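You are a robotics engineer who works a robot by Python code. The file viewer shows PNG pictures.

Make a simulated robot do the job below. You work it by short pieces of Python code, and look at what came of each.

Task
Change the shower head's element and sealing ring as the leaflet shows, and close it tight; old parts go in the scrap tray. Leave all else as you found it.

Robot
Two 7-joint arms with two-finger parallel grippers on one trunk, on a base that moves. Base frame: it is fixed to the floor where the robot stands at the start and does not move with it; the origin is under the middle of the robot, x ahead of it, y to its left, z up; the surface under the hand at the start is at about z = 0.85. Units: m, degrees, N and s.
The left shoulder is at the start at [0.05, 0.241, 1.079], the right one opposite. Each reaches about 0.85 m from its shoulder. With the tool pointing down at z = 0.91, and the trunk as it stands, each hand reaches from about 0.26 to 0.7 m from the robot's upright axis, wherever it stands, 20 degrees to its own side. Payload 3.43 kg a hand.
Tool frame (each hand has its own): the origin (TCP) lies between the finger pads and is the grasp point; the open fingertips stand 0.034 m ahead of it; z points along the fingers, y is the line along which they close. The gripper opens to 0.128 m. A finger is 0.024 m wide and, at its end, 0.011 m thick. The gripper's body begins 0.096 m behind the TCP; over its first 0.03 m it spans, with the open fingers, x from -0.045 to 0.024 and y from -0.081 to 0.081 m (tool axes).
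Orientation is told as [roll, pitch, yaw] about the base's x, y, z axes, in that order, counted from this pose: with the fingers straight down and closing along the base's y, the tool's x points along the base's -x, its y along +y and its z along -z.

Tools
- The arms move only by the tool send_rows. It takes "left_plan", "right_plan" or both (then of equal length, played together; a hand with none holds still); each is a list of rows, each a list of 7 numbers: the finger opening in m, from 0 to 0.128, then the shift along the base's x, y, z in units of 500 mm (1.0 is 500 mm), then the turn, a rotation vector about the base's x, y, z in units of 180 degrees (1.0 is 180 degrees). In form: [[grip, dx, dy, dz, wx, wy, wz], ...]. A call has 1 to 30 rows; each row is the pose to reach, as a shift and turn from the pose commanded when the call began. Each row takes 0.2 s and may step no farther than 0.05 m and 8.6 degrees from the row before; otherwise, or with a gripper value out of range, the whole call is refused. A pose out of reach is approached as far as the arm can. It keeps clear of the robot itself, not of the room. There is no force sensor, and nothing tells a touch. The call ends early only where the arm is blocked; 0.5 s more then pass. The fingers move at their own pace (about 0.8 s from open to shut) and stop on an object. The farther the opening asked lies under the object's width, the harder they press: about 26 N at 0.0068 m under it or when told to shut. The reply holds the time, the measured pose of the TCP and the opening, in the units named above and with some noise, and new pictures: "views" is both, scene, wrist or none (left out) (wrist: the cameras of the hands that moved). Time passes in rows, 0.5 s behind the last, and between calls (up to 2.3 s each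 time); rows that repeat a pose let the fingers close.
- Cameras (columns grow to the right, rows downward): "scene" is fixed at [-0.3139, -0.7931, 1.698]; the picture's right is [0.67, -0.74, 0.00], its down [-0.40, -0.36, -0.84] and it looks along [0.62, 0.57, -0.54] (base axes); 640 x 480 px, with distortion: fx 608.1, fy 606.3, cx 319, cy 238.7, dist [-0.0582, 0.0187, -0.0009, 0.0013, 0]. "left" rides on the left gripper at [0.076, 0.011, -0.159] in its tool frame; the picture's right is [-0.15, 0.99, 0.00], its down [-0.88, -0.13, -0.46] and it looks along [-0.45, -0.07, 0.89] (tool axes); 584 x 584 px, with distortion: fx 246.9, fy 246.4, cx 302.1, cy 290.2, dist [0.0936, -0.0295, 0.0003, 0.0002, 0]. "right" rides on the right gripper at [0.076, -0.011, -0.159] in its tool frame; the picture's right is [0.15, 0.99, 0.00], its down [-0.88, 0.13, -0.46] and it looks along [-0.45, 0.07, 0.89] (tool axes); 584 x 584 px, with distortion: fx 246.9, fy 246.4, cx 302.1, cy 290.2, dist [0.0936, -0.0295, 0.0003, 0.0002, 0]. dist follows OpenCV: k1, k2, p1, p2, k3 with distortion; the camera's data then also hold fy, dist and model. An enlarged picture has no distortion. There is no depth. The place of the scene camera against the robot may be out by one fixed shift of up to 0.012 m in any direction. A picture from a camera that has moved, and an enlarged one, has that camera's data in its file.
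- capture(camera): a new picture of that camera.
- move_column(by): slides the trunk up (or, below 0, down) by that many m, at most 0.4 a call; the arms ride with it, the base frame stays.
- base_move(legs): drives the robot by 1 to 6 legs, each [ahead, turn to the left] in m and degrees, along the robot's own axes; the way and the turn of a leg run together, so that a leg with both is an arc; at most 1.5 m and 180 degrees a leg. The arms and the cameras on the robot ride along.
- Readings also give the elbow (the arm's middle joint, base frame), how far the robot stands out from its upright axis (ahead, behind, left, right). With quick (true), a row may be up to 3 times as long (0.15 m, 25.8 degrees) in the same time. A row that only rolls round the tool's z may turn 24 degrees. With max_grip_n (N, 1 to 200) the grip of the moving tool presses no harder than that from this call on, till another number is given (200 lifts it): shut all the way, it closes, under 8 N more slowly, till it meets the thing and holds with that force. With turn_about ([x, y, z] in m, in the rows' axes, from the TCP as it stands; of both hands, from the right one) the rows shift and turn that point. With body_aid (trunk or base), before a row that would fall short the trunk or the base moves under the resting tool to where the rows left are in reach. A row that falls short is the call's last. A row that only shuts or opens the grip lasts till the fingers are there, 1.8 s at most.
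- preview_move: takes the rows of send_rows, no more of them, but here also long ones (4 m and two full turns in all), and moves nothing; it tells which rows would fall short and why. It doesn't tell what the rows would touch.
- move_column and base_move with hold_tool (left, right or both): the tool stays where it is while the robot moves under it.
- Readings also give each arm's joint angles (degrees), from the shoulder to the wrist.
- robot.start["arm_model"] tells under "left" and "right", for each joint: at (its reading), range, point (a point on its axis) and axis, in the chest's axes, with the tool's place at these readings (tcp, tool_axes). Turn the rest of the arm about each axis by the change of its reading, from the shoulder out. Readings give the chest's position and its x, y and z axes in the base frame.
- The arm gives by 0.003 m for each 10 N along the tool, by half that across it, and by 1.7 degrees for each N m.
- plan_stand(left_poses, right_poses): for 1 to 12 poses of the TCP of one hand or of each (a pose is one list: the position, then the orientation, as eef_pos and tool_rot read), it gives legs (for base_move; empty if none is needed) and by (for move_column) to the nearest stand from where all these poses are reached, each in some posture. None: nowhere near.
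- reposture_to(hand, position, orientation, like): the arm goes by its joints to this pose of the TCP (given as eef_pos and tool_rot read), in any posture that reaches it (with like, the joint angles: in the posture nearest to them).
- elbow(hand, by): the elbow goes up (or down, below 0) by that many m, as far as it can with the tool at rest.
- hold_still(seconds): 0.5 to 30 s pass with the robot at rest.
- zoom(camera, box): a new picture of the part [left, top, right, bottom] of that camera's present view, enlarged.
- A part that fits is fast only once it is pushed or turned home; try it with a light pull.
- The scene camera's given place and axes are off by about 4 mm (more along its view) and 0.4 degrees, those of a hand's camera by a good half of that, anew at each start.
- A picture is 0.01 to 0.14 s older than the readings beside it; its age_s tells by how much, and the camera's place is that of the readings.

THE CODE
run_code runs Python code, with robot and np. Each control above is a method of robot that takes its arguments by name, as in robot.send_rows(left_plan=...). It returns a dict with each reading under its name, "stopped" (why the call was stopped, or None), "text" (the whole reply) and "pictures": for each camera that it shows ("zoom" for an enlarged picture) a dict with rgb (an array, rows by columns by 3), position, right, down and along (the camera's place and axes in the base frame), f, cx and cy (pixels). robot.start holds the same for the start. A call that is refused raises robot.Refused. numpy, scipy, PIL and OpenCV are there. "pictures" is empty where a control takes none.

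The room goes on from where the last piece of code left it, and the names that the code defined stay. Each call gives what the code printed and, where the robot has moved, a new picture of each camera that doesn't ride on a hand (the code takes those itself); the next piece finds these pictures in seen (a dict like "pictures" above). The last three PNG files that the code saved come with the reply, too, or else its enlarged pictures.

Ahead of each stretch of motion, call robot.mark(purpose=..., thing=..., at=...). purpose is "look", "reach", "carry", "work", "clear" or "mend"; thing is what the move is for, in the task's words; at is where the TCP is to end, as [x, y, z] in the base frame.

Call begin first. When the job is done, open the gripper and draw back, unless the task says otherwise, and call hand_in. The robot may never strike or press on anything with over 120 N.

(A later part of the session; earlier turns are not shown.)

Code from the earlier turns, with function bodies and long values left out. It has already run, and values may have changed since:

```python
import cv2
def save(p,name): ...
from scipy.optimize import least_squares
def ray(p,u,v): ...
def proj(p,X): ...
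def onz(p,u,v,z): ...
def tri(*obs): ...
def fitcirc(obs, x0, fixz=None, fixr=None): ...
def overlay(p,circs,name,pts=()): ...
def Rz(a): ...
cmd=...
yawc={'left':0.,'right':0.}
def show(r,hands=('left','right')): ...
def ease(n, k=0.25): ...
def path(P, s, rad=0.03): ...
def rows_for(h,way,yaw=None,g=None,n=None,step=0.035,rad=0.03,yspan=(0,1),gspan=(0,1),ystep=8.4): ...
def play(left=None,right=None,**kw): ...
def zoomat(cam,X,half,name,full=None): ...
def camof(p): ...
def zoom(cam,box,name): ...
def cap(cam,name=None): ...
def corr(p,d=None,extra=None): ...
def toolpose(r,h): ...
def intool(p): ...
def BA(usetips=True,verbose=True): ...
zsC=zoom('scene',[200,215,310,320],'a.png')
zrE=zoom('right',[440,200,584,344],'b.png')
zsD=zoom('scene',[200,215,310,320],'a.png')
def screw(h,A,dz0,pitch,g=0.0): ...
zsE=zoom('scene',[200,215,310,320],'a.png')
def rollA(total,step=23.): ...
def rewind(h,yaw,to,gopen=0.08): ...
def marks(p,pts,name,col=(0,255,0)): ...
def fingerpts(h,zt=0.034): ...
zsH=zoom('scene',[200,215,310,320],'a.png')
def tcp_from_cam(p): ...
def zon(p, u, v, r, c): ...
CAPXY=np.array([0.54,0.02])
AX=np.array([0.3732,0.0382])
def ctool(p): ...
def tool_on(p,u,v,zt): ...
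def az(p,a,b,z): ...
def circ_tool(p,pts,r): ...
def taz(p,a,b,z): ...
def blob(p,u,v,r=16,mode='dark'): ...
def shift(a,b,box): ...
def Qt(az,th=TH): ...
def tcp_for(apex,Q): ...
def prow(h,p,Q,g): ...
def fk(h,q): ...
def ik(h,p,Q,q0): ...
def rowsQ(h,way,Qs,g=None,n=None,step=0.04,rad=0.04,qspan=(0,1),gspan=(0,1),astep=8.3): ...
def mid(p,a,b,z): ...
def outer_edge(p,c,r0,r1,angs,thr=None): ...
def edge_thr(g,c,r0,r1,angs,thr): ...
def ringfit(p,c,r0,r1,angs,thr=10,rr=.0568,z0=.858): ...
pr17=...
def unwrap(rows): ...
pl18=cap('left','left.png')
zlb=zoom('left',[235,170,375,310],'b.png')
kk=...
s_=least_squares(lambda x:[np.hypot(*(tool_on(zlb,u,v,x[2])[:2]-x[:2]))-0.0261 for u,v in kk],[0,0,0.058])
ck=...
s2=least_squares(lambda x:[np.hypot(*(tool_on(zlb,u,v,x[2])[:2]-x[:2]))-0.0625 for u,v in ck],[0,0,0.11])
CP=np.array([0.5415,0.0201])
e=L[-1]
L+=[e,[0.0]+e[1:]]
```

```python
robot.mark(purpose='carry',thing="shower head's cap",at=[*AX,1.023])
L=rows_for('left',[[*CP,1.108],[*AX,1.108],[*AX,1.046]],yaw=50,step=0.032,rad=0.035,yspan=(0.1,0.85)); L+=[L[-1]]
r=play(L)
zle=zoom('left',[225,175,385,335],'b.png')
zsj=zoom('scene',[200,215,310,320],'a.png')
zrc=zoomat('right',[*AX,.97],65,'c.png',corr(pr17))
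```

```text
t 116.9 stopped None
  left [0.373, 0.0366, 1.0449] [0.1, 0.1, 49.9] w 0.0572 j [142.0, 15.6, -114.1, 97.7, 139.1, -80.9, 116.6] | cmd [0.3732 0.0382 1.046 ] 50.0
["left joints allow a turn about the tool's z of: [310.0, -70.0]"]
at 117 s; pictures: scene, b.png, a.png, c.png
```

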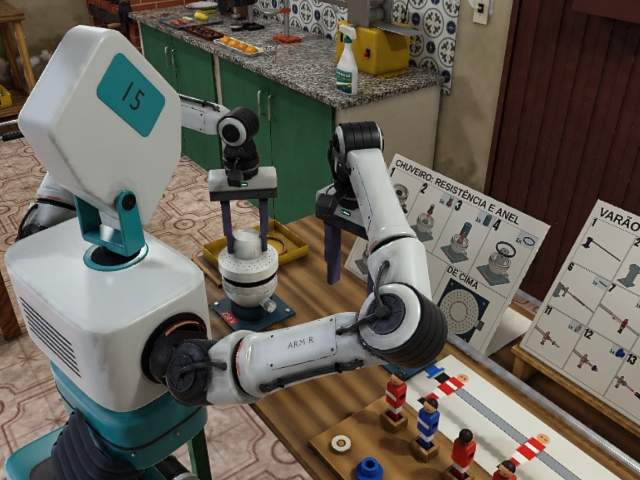

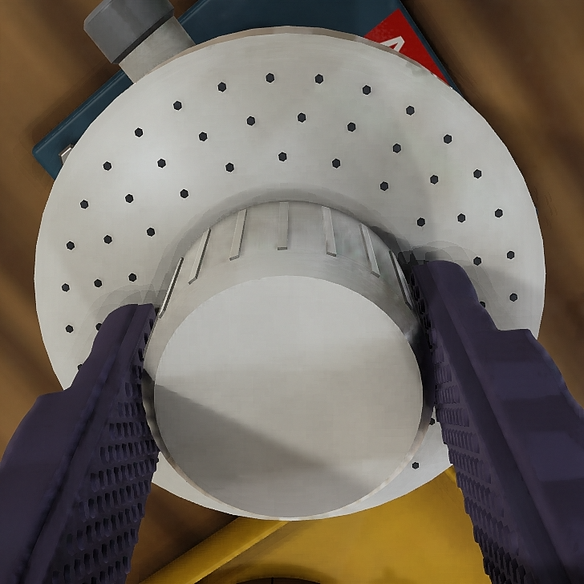

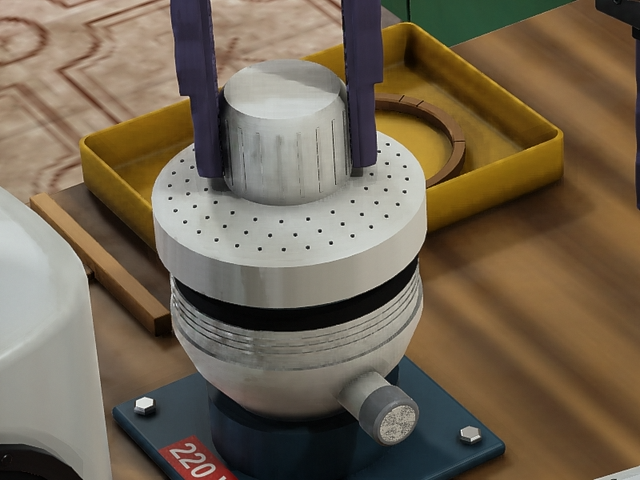

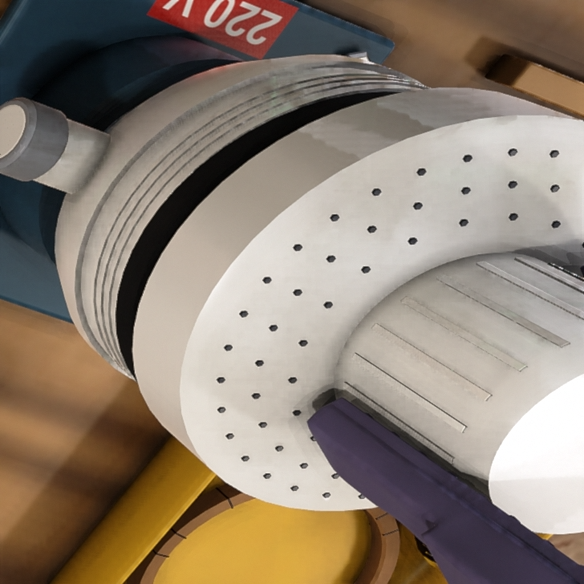

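```python
def refine(p,c,angs,w=5,sign=None):
    # snap a projected circle to the strongest edge nearby
    q=corr(p); g=cv2.GaussianBlur(cv2.cvtColor(p['rgb'],cv2.COLOR_RGB2GRAY).astype(np.float32),(0,0),0.8); out=[]
    for a in np.radians(angs):
        X=np.array([c[0]+c[3]*np.cos(a),c[1]+c[3]*np.sin(a),c[2]]); X2=np.array([c[0]+c[3]*np.cos(a+.01),c[1]+c[3]*np.sin(a+.01),c[2]])
        u=proj(q,X)[0]; tn=proj(q,X2)[0]-u; tn/=np.linalg.norm(tn); nn=np.array([tn[1],-tn[0]])
        t=np.arange(-w,w+.01,.2); P=u+t[:,None]*nn
        if P.min()<2 or P[:,0].max()>g.shape[1]-3 or P[:,1].max()>g.shape[0]-3: continue
        s=cv2.remap(g,P[None,:,0].astype(np.float32),P[None,:,1].astype(np.float32),cv2.INTER_LINEAR)[0]
        gr=np.abs(np.gradient(cv2.GaussianBlur(s[None],(0,0),2)[0])); k=gr.argmax()
        if gr[k]>0.7 and 0<k<len(t)-1: out.append(tuple(P[k]))
    return out
def capfit(S_,R_,z,c0=AX,name=None):
    c=np.array([*c0,z,.0625])
    for it in range(2):
        a=refine(S_,c,np.r_[90:380:6]); b=refine(R_,c,np.r_[150:370:6])
        obs=[(corr(S_),a),(corr(R_),b)]
        s=least_squares(lambda x:np.array([np.hypot(*(onz(p,u,v,x[2])[:2]-x[:2]))-.0625 for p,pts in obs for u,v in pts])/.0003,c[:3],loss='cauchy',x_scale=.001)
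        c=np.r_[s.x,.0625]
    return c,len(a),len(b),round(float(np.median(np.abs(s.fun))*.3),2)
print('tight',capfit(zsC,zrE,.9635))
print('now',capfit(zsj,zrc,.9945))
c=capfit(zsj,zrc,.9945)[0]
overlay(corr(zsj),[c,(*AX,c[2]-.022,.0625)],'a.png'); overlay(corr(zrc),[c,(*AX,c[2]-.022,.0625),(*AX,.9527,.057)],'c.png')
print(tcp_from_cam(cap('left')))
kk=[(155,395),(180,325),(235,283),(288,276),(350,290),(400,330),(423,395),(400,470),(345,510),(290,518),(220,500),(172,452)]
print('knob in tool',least_squares(lambda x:[np.hypot(*(tool_on(zle,u,v,x[2])[:2]-x[:2]))-0.0261 for u,v in kk],[0,0,0.0]).x)
```

```text
tight (array([0.3742, 0.0391, 0.9626, 0.0625]), 49, 37, 0.21)
now (array([0.3733, 0.0379, 0.9927, 0.0625]), 46, 32, 0.23)
(array([0.3715, 0.0385, 1.0459]), array([ 0.0749,  0.1944, 49.8884]))
knob in tool [-0.0008 -0.0002 -0.0017]
at 117 s; pictures: a.png, c.png
```

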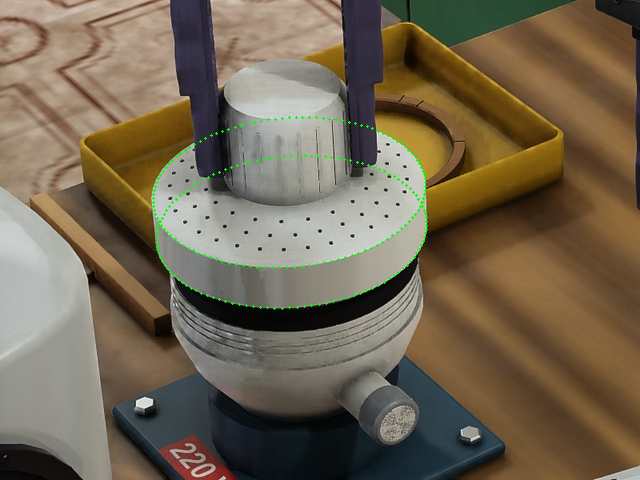

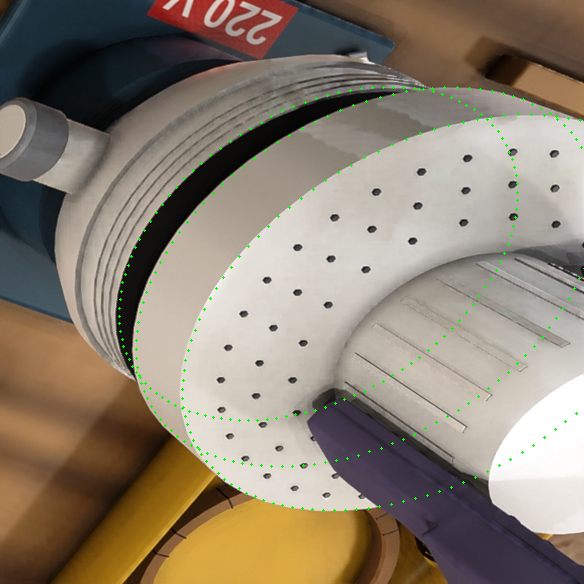

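```python
r=play([[0,0.0003/.5,0.0003/.5,-d/.5,0,0,0] for d in (0.004,0.008,0.011,0.0135,0.016,0.018)])
zsk=zoom('scene',[200,215,310,320],'a.png')
zrd=zoomat('right',[*AX,.97],65,'c.png',corr(pr17))
print(capfit(zsk,zrd,.9755))
```

```text
t 118.5 stopped None
  left [0.3728, 0.0383, 1.0275] [0.0, 0.1, 49.8] w 0.0572 j [140.7, 15.7, -114.8, 99.7, 137.5, -78.5, 117.6] | cmd [0.3735 0.0385 1.028 ] 50.0
["left joints allow a turn about the tool's z of: [310.0, -70.0]"]
(array([0.3739, 0.0383, 0.9754, 0.0625]), 46, 36, 0.18)
at 119 s; pictures: scene, a.png, c.png
```

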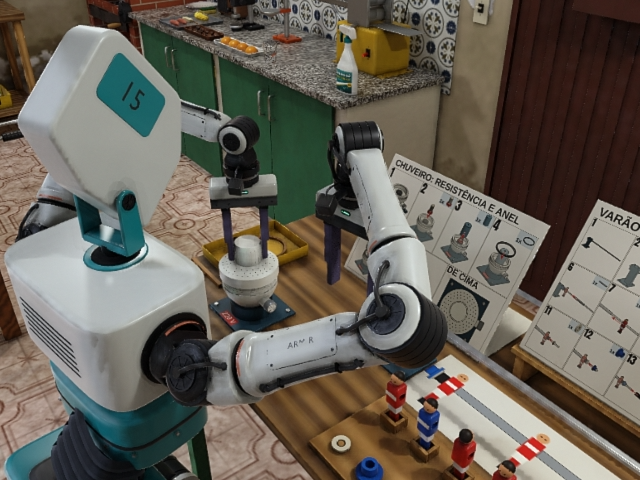

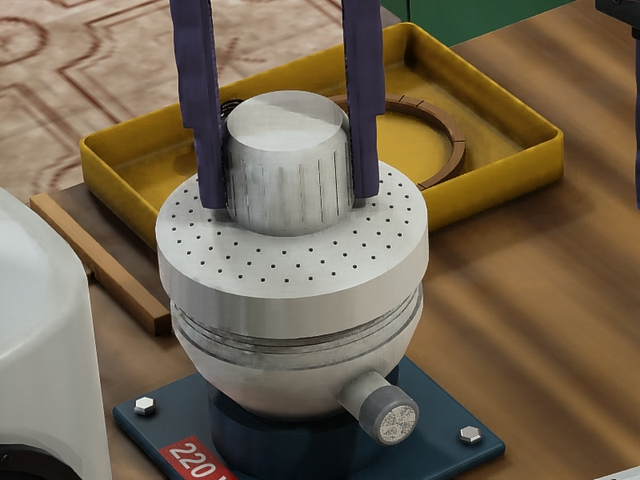

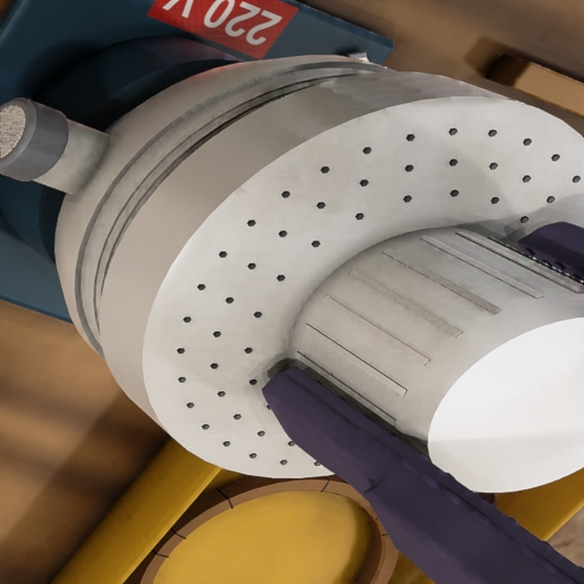

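```python
robot.mark(purpose='work',thing="shower head's cap",at=[*AX,1.016])
r=play([[0,0,0,-d/.5,0,0,0] for d in (0.002,0.004,0.0055,0.0068)])
def caph(name='a.png'):
    z=zoom('scene',[200,215,310,320],name)
    c=np.array([0.3742,0.0391,0.968,.0625]); best=None
    # height of the face's front edge, against the closed cap
    def front(p,z0):
        pts=refine(p,np.array([0.3742,0.0391,z0,.0625]),np.r_[195:265:3],w=4)
        zs=[zon(p,u,v,.0625,np.array([0.3742,0.0391]))[2] for u,v in pts]; return np.median(zs),len(zs),np.std(zs)
    return z,front
z,front=caph()
print('closed',front(zsC,.9626),'160',front(zsD,.9644),'325',front(zsE,.9662),'570',front(zsH,.969),'before',front(zsk,.9754),'now',front(z,.9705))
```

```text
t 119.5 stopped None
  left [0.3729, 0.0385, 1.024] [0.0, 0.0, 49.8] w 0.057 j [140.4, 15.7, -114.9, 100.1, 137.1, -78.0, 117.8] | cmd [0.3735 0.0385 1.0212] 50.0
["left joints allow a turn about the tool's z of: [310.0, -70.0]"]
closed (np.float64(0.9624), 24, np.float64(0.00011539485353437253)) 160 (np.float64(0.9642), 24, np.float64(0.00011873172373981859)) 325 (np.float64(0.9661), 24, np.float64(0.00011110243021643262)) 570 (np.float64(0.9688), 24, np.float64(0.00011172573064825371)) before (np.float64(0.9749), 24, np.float64(0.0001398784194299389)) now (np.float64(0.9705), 24, np.float64(0.000124093938431963))
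at 120 s; pictures: scene, a.png
```

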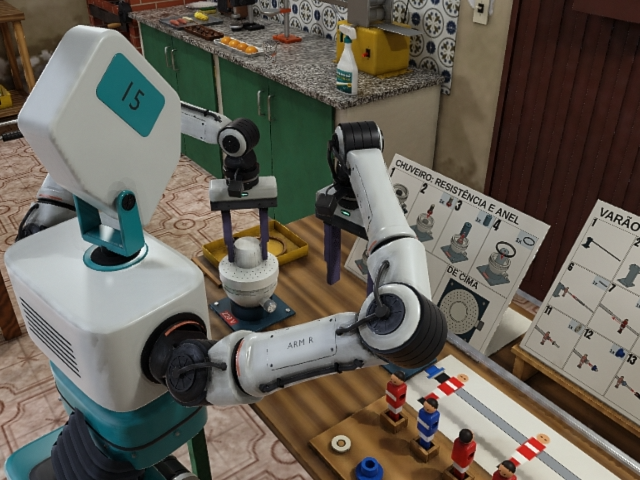

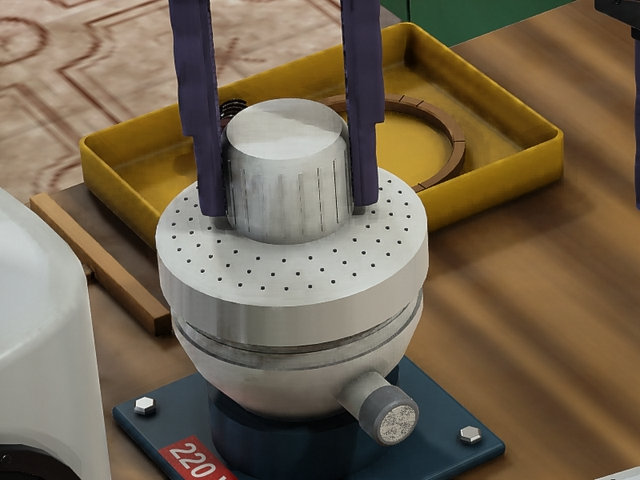

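```python
A=rollA(-290)
r=play(screw('left',A,0.0,0.003))
z,_=caph(); print('height',front(z,.968),'closed .9624')
zlf=zoom('left',[225,175,385,335],'b.png')
```

```text
t 122.9 stopped None
  left [0.3728, 0.0384, 1.0206] [0.0, 0.1, 120.0] w 0.057 j [106.9, 19.1, -76.4, 100.7, 109.9, -105.1, -153.8] | cmd [0.3735 0.0385 1.0188] -240.0
["left joints allow a turn about the tool's z of: [20.0, -360.0]"]
height (np.float64(0.9672), 24, np.float64(0.00013533651474096291)) closed .9624
at 123 s; pictures: scene, a.png, b.png
```

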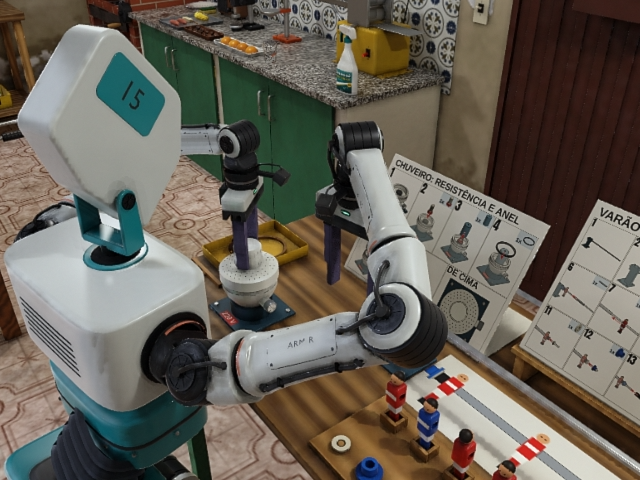

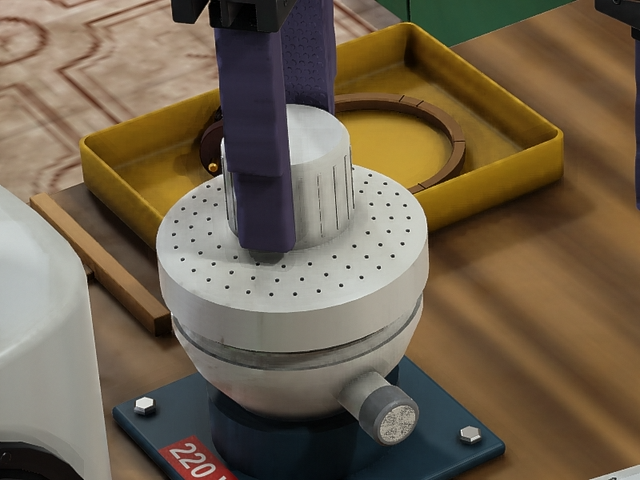

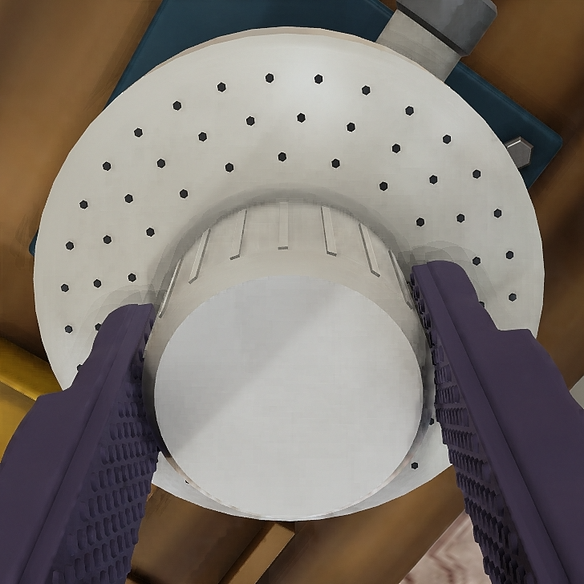

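```python
AX=np.array([0.373,0.0383])
robot.mark(purpose='work',thing="shower head's cap",at=[*AX,1.015])
r=play(rewind('left',85,[*AX,1.019]))
z,_=caph('c.png'); print('height',front(z,.9672))
r=play(screw('left',rollA(-325),0.0,0.004))
z,_=caph(); print('height',front(z,.9636),'closed .9624')
zlg=zoom('left',[225,175,385,335],'b.png')
```

```text
t 128.2 stopped None
  left [0.3719, 0.0373, 1.0186] [0.0, -0.1, 85.2] w 0.0572 j [145.0, 13.1, -120.9, 100.7, 142.3, -73.8, 149.3] | cmd [0.373  0.0383 1.019 ] 85.0
["left joints allow a turn about the tool's z of: [340.0, -40.0]"]
height (np.float64(0.9672), 24, np.float64(0.00012883020694786629))
t 131.8 stopped None
  left [0.3721, 0.0371, 1.016] [-0.1, -0.2, 120.1] w 0.0572 j [108.3, 19.4, -78.7, 100.9, 110.9, -103.2, -154.2] | cmd [0.373  0.0383 1.0154] -240.0
["left joints allow a turn about the tool's z of: [20.0, -360.0]"]
height (np.float64(0.9636), 24, np.float64(9.119195261765365e-05)) closed .9624
at 132 s; pictures: scene, c.png, a.png, b.png
```

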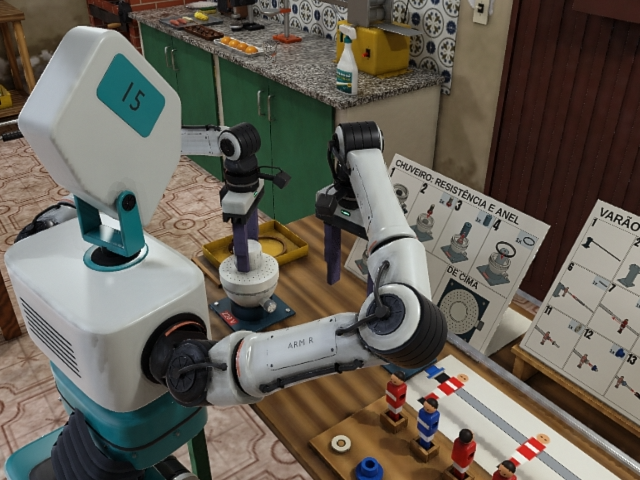

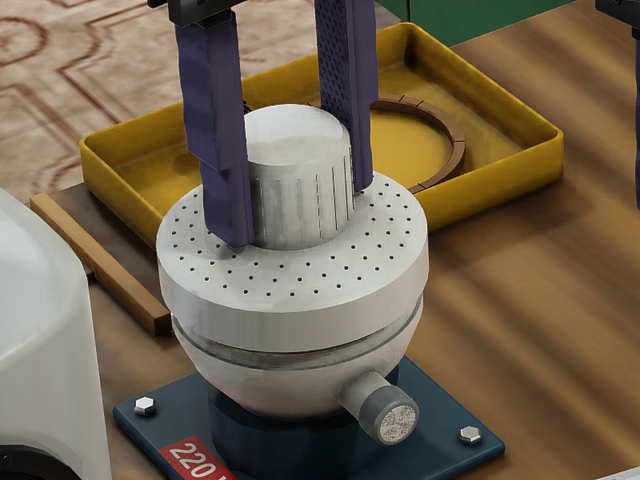

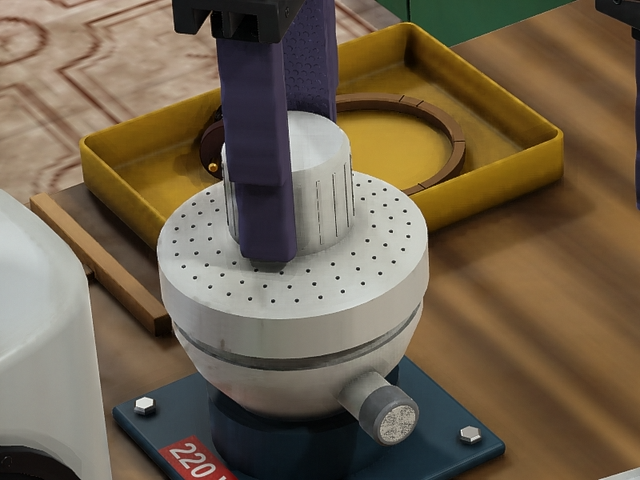

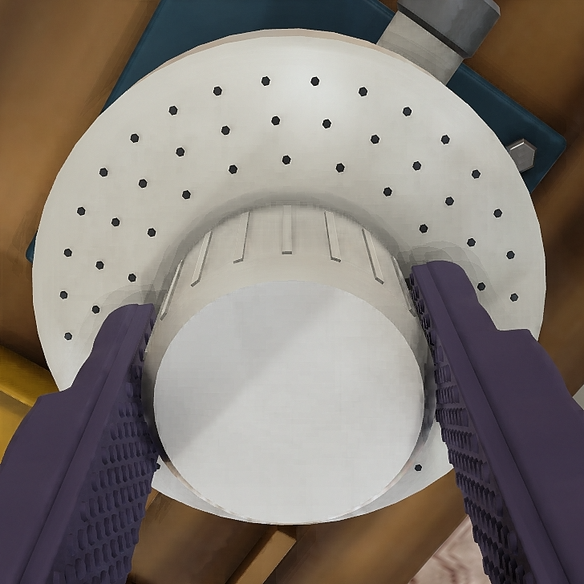

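```python
robot.mark(purpose='work',thing="shower head's cap",at=[*AX,1.013])
r=play(rewind('left',-60,[*AX,1.0145]))
zl0=zoom('left',[225,175,385,335],'c.png')
A=[-8,-24,-44,-64,-80,-92,-100,-106,-111,-115]
r=play([[0,0,0,max(a,-105)*0.004/360/.5,0,0,a/180] for a in A])
z,_=caph(); print('height',front(z,.9626),'closed .9624')
zlh=zoom('left',[225,175,385,335],'b.png')
print('cap in hand',shift(zl0,zlh,(200,60,400,180)))
```

```text
t 135.7 stopped None
  left [0.3719, 0.0361, 1.0153] [0.2, -0.1, -59.7] w 0.0572 j [130.7, 18.8, -104.5, 101.1, 127.6, -83.9, 15.6] | cmd [0.373  0.0383 1.0145] -60.0
["left joints allow a turn about the tool's z of: [200.0, -180.0]"]
t 138.1 stopped None
  left [0.3721, 0.0389, 1.0134] [0.1, 0.0, -175.2] w 0.0572 j [115.0, 20.6, -86.8, 101.5, 115.6, -96.5, -92.1] | cmd [0.373  0.0383 1.0133] -175.0
["left joints allow a turn about the tool's z of: [80.0, -300.0]"]
height (np.float64(0.9624), 24, np.float64(0.00015456030825827563)) closed .9624
cap in hand (np.float64(0.07), np.float64(0.02), 0.84)
at 138 s; pictures: scene, c.png, a.png, b.png
```

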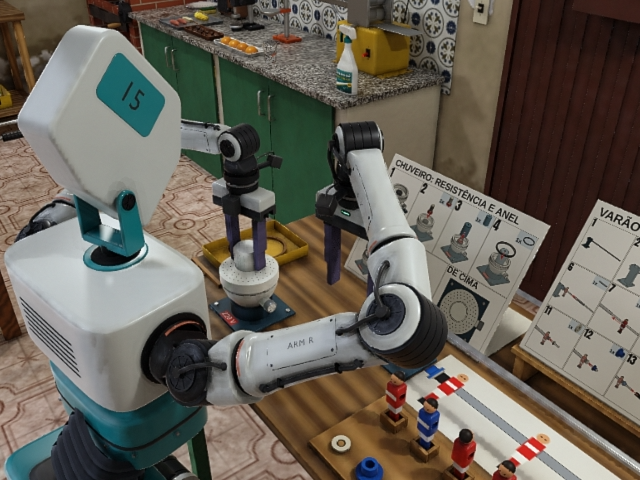

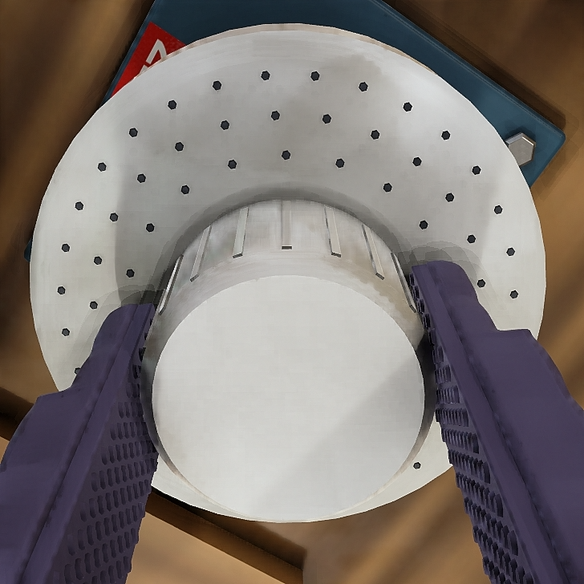

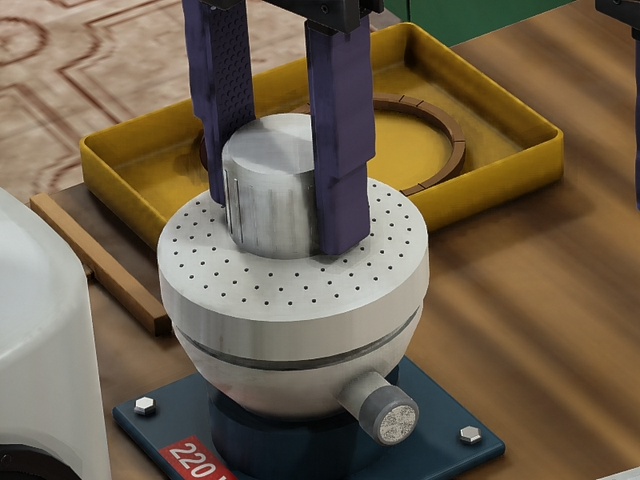

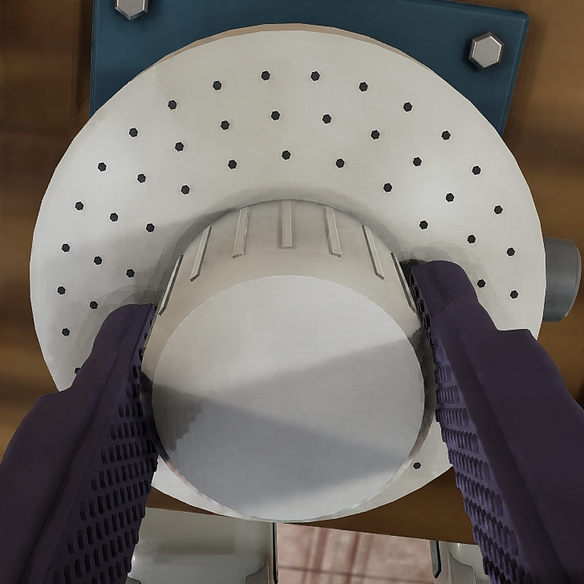

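```python
r=play([[0,0,0,0,0,0,-a/180] for a in (4,8,12,16,20)])
z,_=caph(); print('height',front(z,.9622),'closed .9624')
zli=zoom('left',[225,175,385,335],'b.png')
print('cap in hand',shift(zlh,zli,(200,60,400,180)))
```

```text
t 139.4 stopped None
  left [0.3721, 0.0391, 1.0131] [0.2, 0.0, 164.8] w 0.0572 j [113.0, 20.4, -84.6, 101.4, 114.2, -98.2, -111.4] | cmd [0.373  0.0383 1.0133] -195.0
["left joints allow a turn about the tool's z of: [60.0, -320.0]"]
height (np.float64(0.9621), 24, np.float64(9.965217285920758e-05)) closed .9624
cap in hand (np.float64(0.0), np.float64(0.0), 0.98)
at 139 s; pictures: scene, a.png, b.png
```

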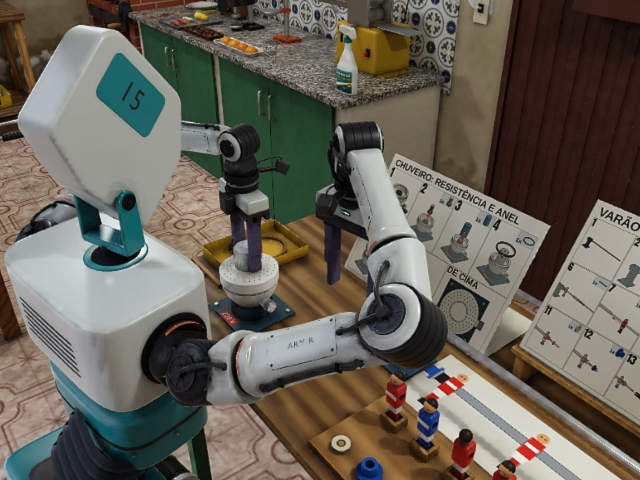

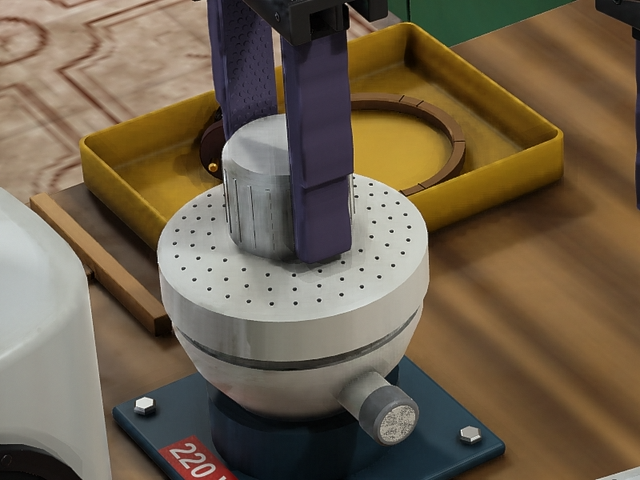

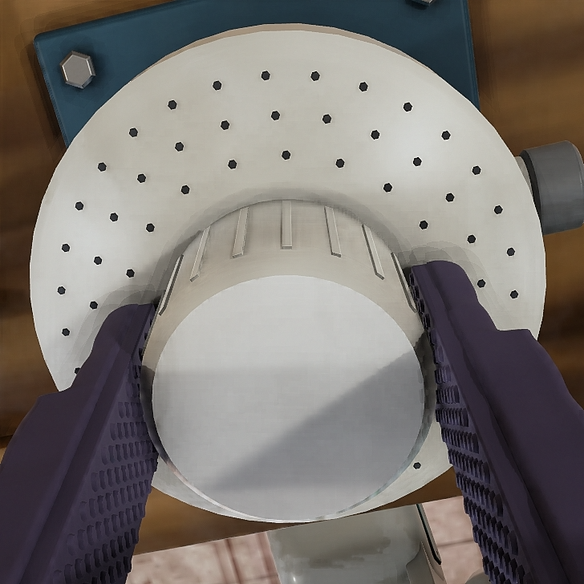

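```python
r=play([[0,0,0,-0.004*a/360/.5,0,0,-a/180] for a in (5,10,15,20,25)])
z,_=caph(); print('height',front(z,.962),'closed .9624')
zlj=zoom('left',[225,175,385,335],'b.png')
print('cap in hand',shift(zli,zlj,(200,60,400,180)))
```

```text
t 140.7 stopped None
  left [0.373, 0.0369, 1.013] [0.0, 0.0, 140.6] w 0.0559 j [110.8, 19.9, -81.9, 101.0, 112.5, -100.6, -134.7] | cmd [0.373  0.0383 1.0131] -220.0
["left joints allow a turn about the tool's z of: [40.0, -340.0]"]
height (np.float64(0.962), 24, np.float64(0.00010197698542099224)) closed .9624
cap in hand (np.int64(14), np.int64(12), 0.2229478508234024)
at 141 s; pictures: scene, a.png, b.png
```

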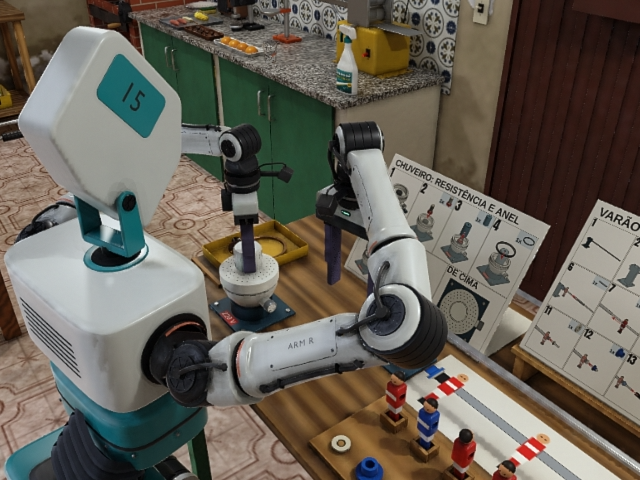

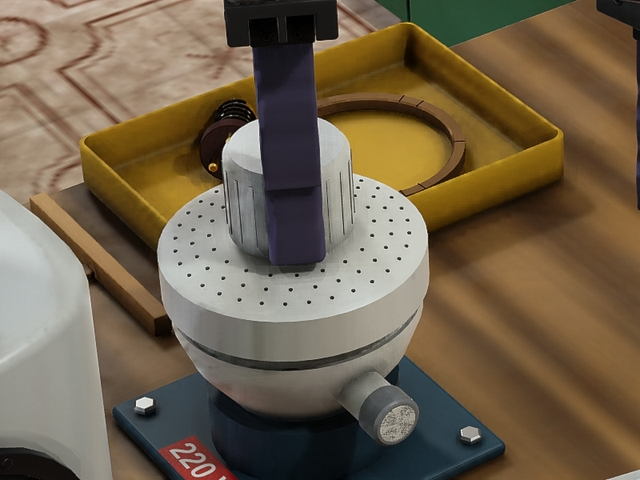

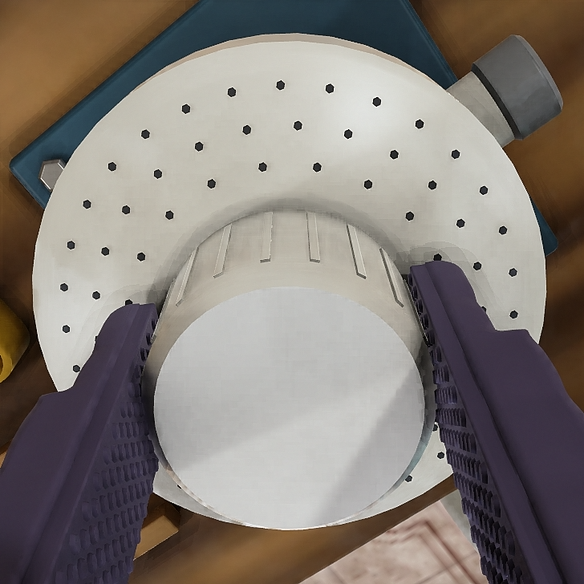

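```python
zprev=z
r=play([[0,0,0,0,0,0,-a/180] for a in (3,6,9,12)])
z,_=caph(); print('height',front(z,.962))
print('cap holes in scene',shift(zprev,z,(205,278,380,310)),shift(zprev,z,(170,215,225,285)))
zlk=zoom('left',[225,175,385,335],'b.png')
```

```text
t 141.8 stopped None
  left [0.3733, 0.0365, 1.013] [0.2, 0.2, 130.1] w 0.0561 j [109.2, 19.8, -80.1, 101.1, 111.3, -101.7, -144.7] | cmd [0.373  0.0383 1.0131] -232.0
["left joints allow a turn about the tool's z of: [30.0, -350.0]"]
height (np.float64(0.962), 24, np.float64(0.0001135751097536459))
cap holes in scene (np.int64(-2), np.int64(-14), 0.4501069486141205) (np.float64(-2.19), np.float64(-4.92), 0.4)
at 142 s; pictures: scene, a.png, b.png
```

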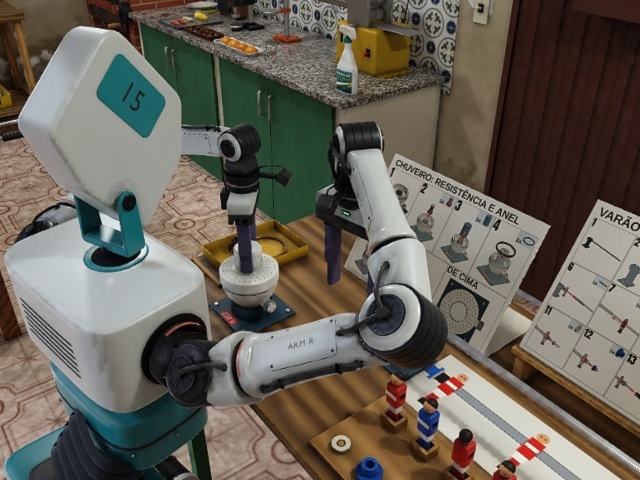

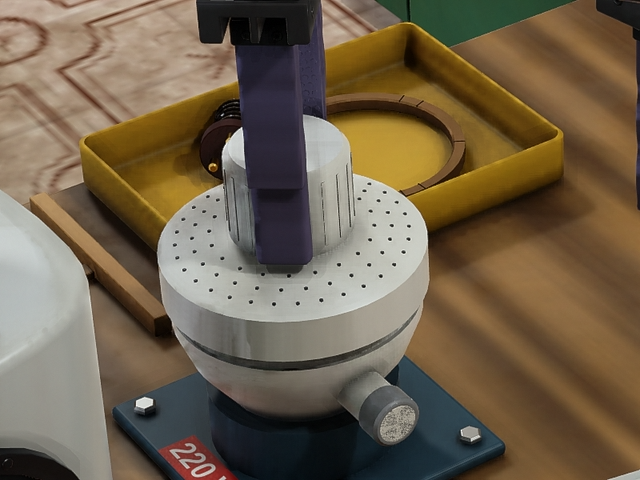

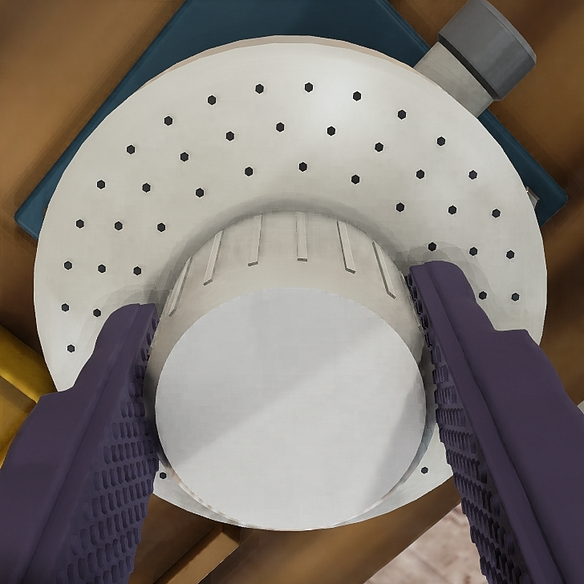

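```python
def holeang(p,zc=0.9660,rr=0.0536):
    # phase of the outer row of holes, seen from the scene camera
    q=corr(p); g=cv2.GaussianBlur(p['rgb'][...,1].astype(np.float32),(0,0),0.8); a=np.radians(np.arange(150,330,0.1)); best=None
    for r_ in np.arange(0.049,0.058,0.0005):
        u=proj(q,np.stack([0.3742+r_*np.cos(a),0.0391+r_*np.sin(a),zc+0*a],1)).astype(np.float32)
        s=cv2.remap(g,u[None,:,0],u[None,:,1],cv2.INTER_LINEAR)[0]; s=cv2.blur(s[None],(121,1))[0]-s
        c=(s*np.exp(1j*30*a)).sum()
        if best is None or abs(c)>abs(best[0]): best=(c,r_)
    return round(float(np.degrees(np.angle(best[0]))/30),2),round(best[1],4)
print(holeang(zprev),holeang(z)); zprev=z
r=play([[0,0,0,0,0,0,-a/180] for a in (3,6,9,12,15)])
z,_=caph(); print('height',front(z,.962),holeang(z))
zll=zoom('left',[225,175,385,335],'b.png')
```

```text
(5.23, np.float64(0.0535)) (-0.5, np.float64(0.0535))
t 143.2 stopped None
  left [0.3725, 0.0371, 1.0129] [0.1, 0.1, 114.3] w 0.0574 j [108.0, 19.6, -78.7, 101.2, 110.6, -102.9, -160.0] | cmd [0.373  0.0383 1.0131] -247.0
["left joints allow a turn about the tool's z of: [10.0, -360.0]"]
height (np.float64(0.962), 24, np.float64(0.00010728660991318596)) (-1.36, np.float64(0.0535))
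at 143 s; pictures: scene, a.png, b.png
```

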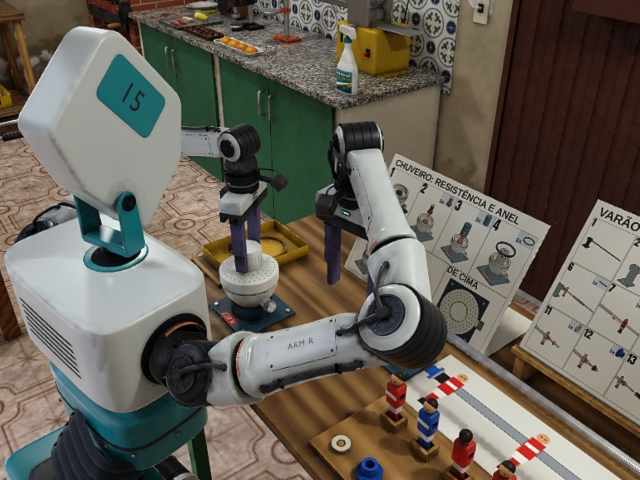

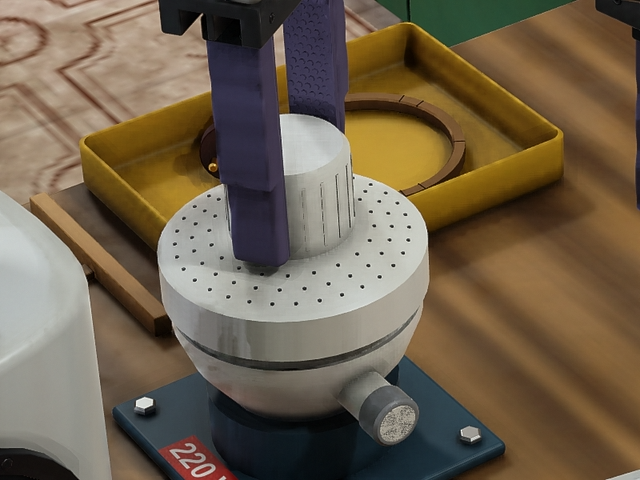

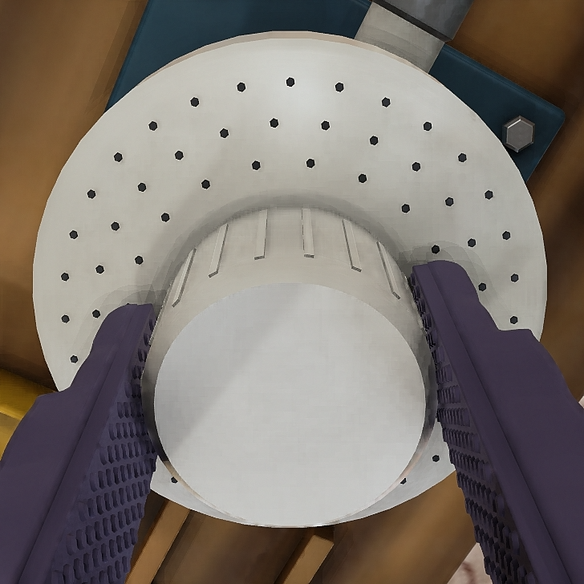

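```python
robot.mark(purpose='clear',thing="shower head's cap",at=[0.36,0.17,1.13])
r=play([[0.09,0,0,0,0,0,0]])
L=rows_for('left',[[*AX,1.11],[0.36,0.17,1.13]],yaw=-190,g=0.128,rad=0.04,yspan=(0.3,1),n=11)
Rr=[[0.075+0.053*min(1,(i+1)/5),0,0,0,0,0,0] for i in range(11)]
r=play(L,Rr)
z,_=caph('a.png'); print('height',front(z,.962),holeang(z))
pl20=cap('left','left.png')
zoom('scene',[190,195,400,400],'b.png');
```

```text
t 144.0 stopped None
  left [0.3735, 0.0395, 1.0117] [0.0, 0.1, 113.3] w 0.0901 j [108.0, 19.8, -78.6, 101.4, 110.5, -103.1, -161.0] | cmd [0.373  0.0383 1.0131] -247.0
["left joints allow a turn about the tool's z of: [10.0, -360.0]"]
t 146.6 stopped None
  left [0.3596, 0.1707, 1.1304] [-0.1, 0.2, 170.3] w 0.1279 j [135.9, 38.6, -94.1, 98.8, 130.1, -107.9, -124.3] | cmd [0.36 0.17 1.13] -190.0
  right [0.3418, -0.2683, 1.1103] [0.0, -0.1, 0.1] w 0.1281 j [145.0, 55.3, -105.7, 106.8, -51.4, 109.7, -126.0] | cmd [ 0.34 -0.27  1.11] 0.0
["left joints allow a turn about the tool's z of: [50.0, -320.0]", "right joints allow a turn about the tool's z of: [310.0, -50.0]"]
height (np.float64(0.962), 24, np.float64(0.00011180339887497717)) (-1.38, np.float64(0.0535))
at 147 s; pictures: scene, a.png, left.png, b.png
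```

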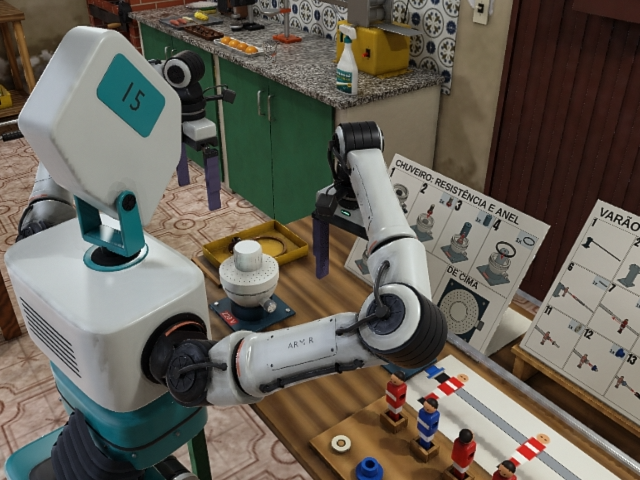

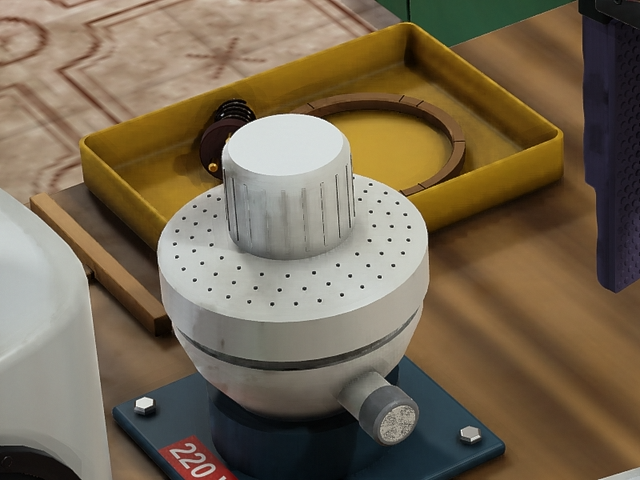

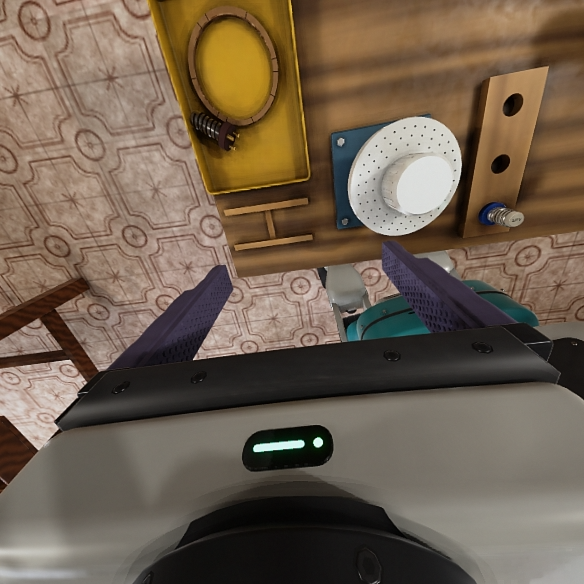

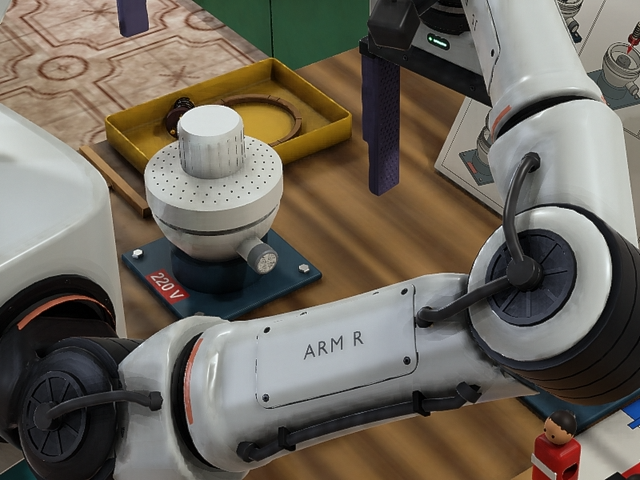

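Request:
hand_in()

```text
Handed in.
```

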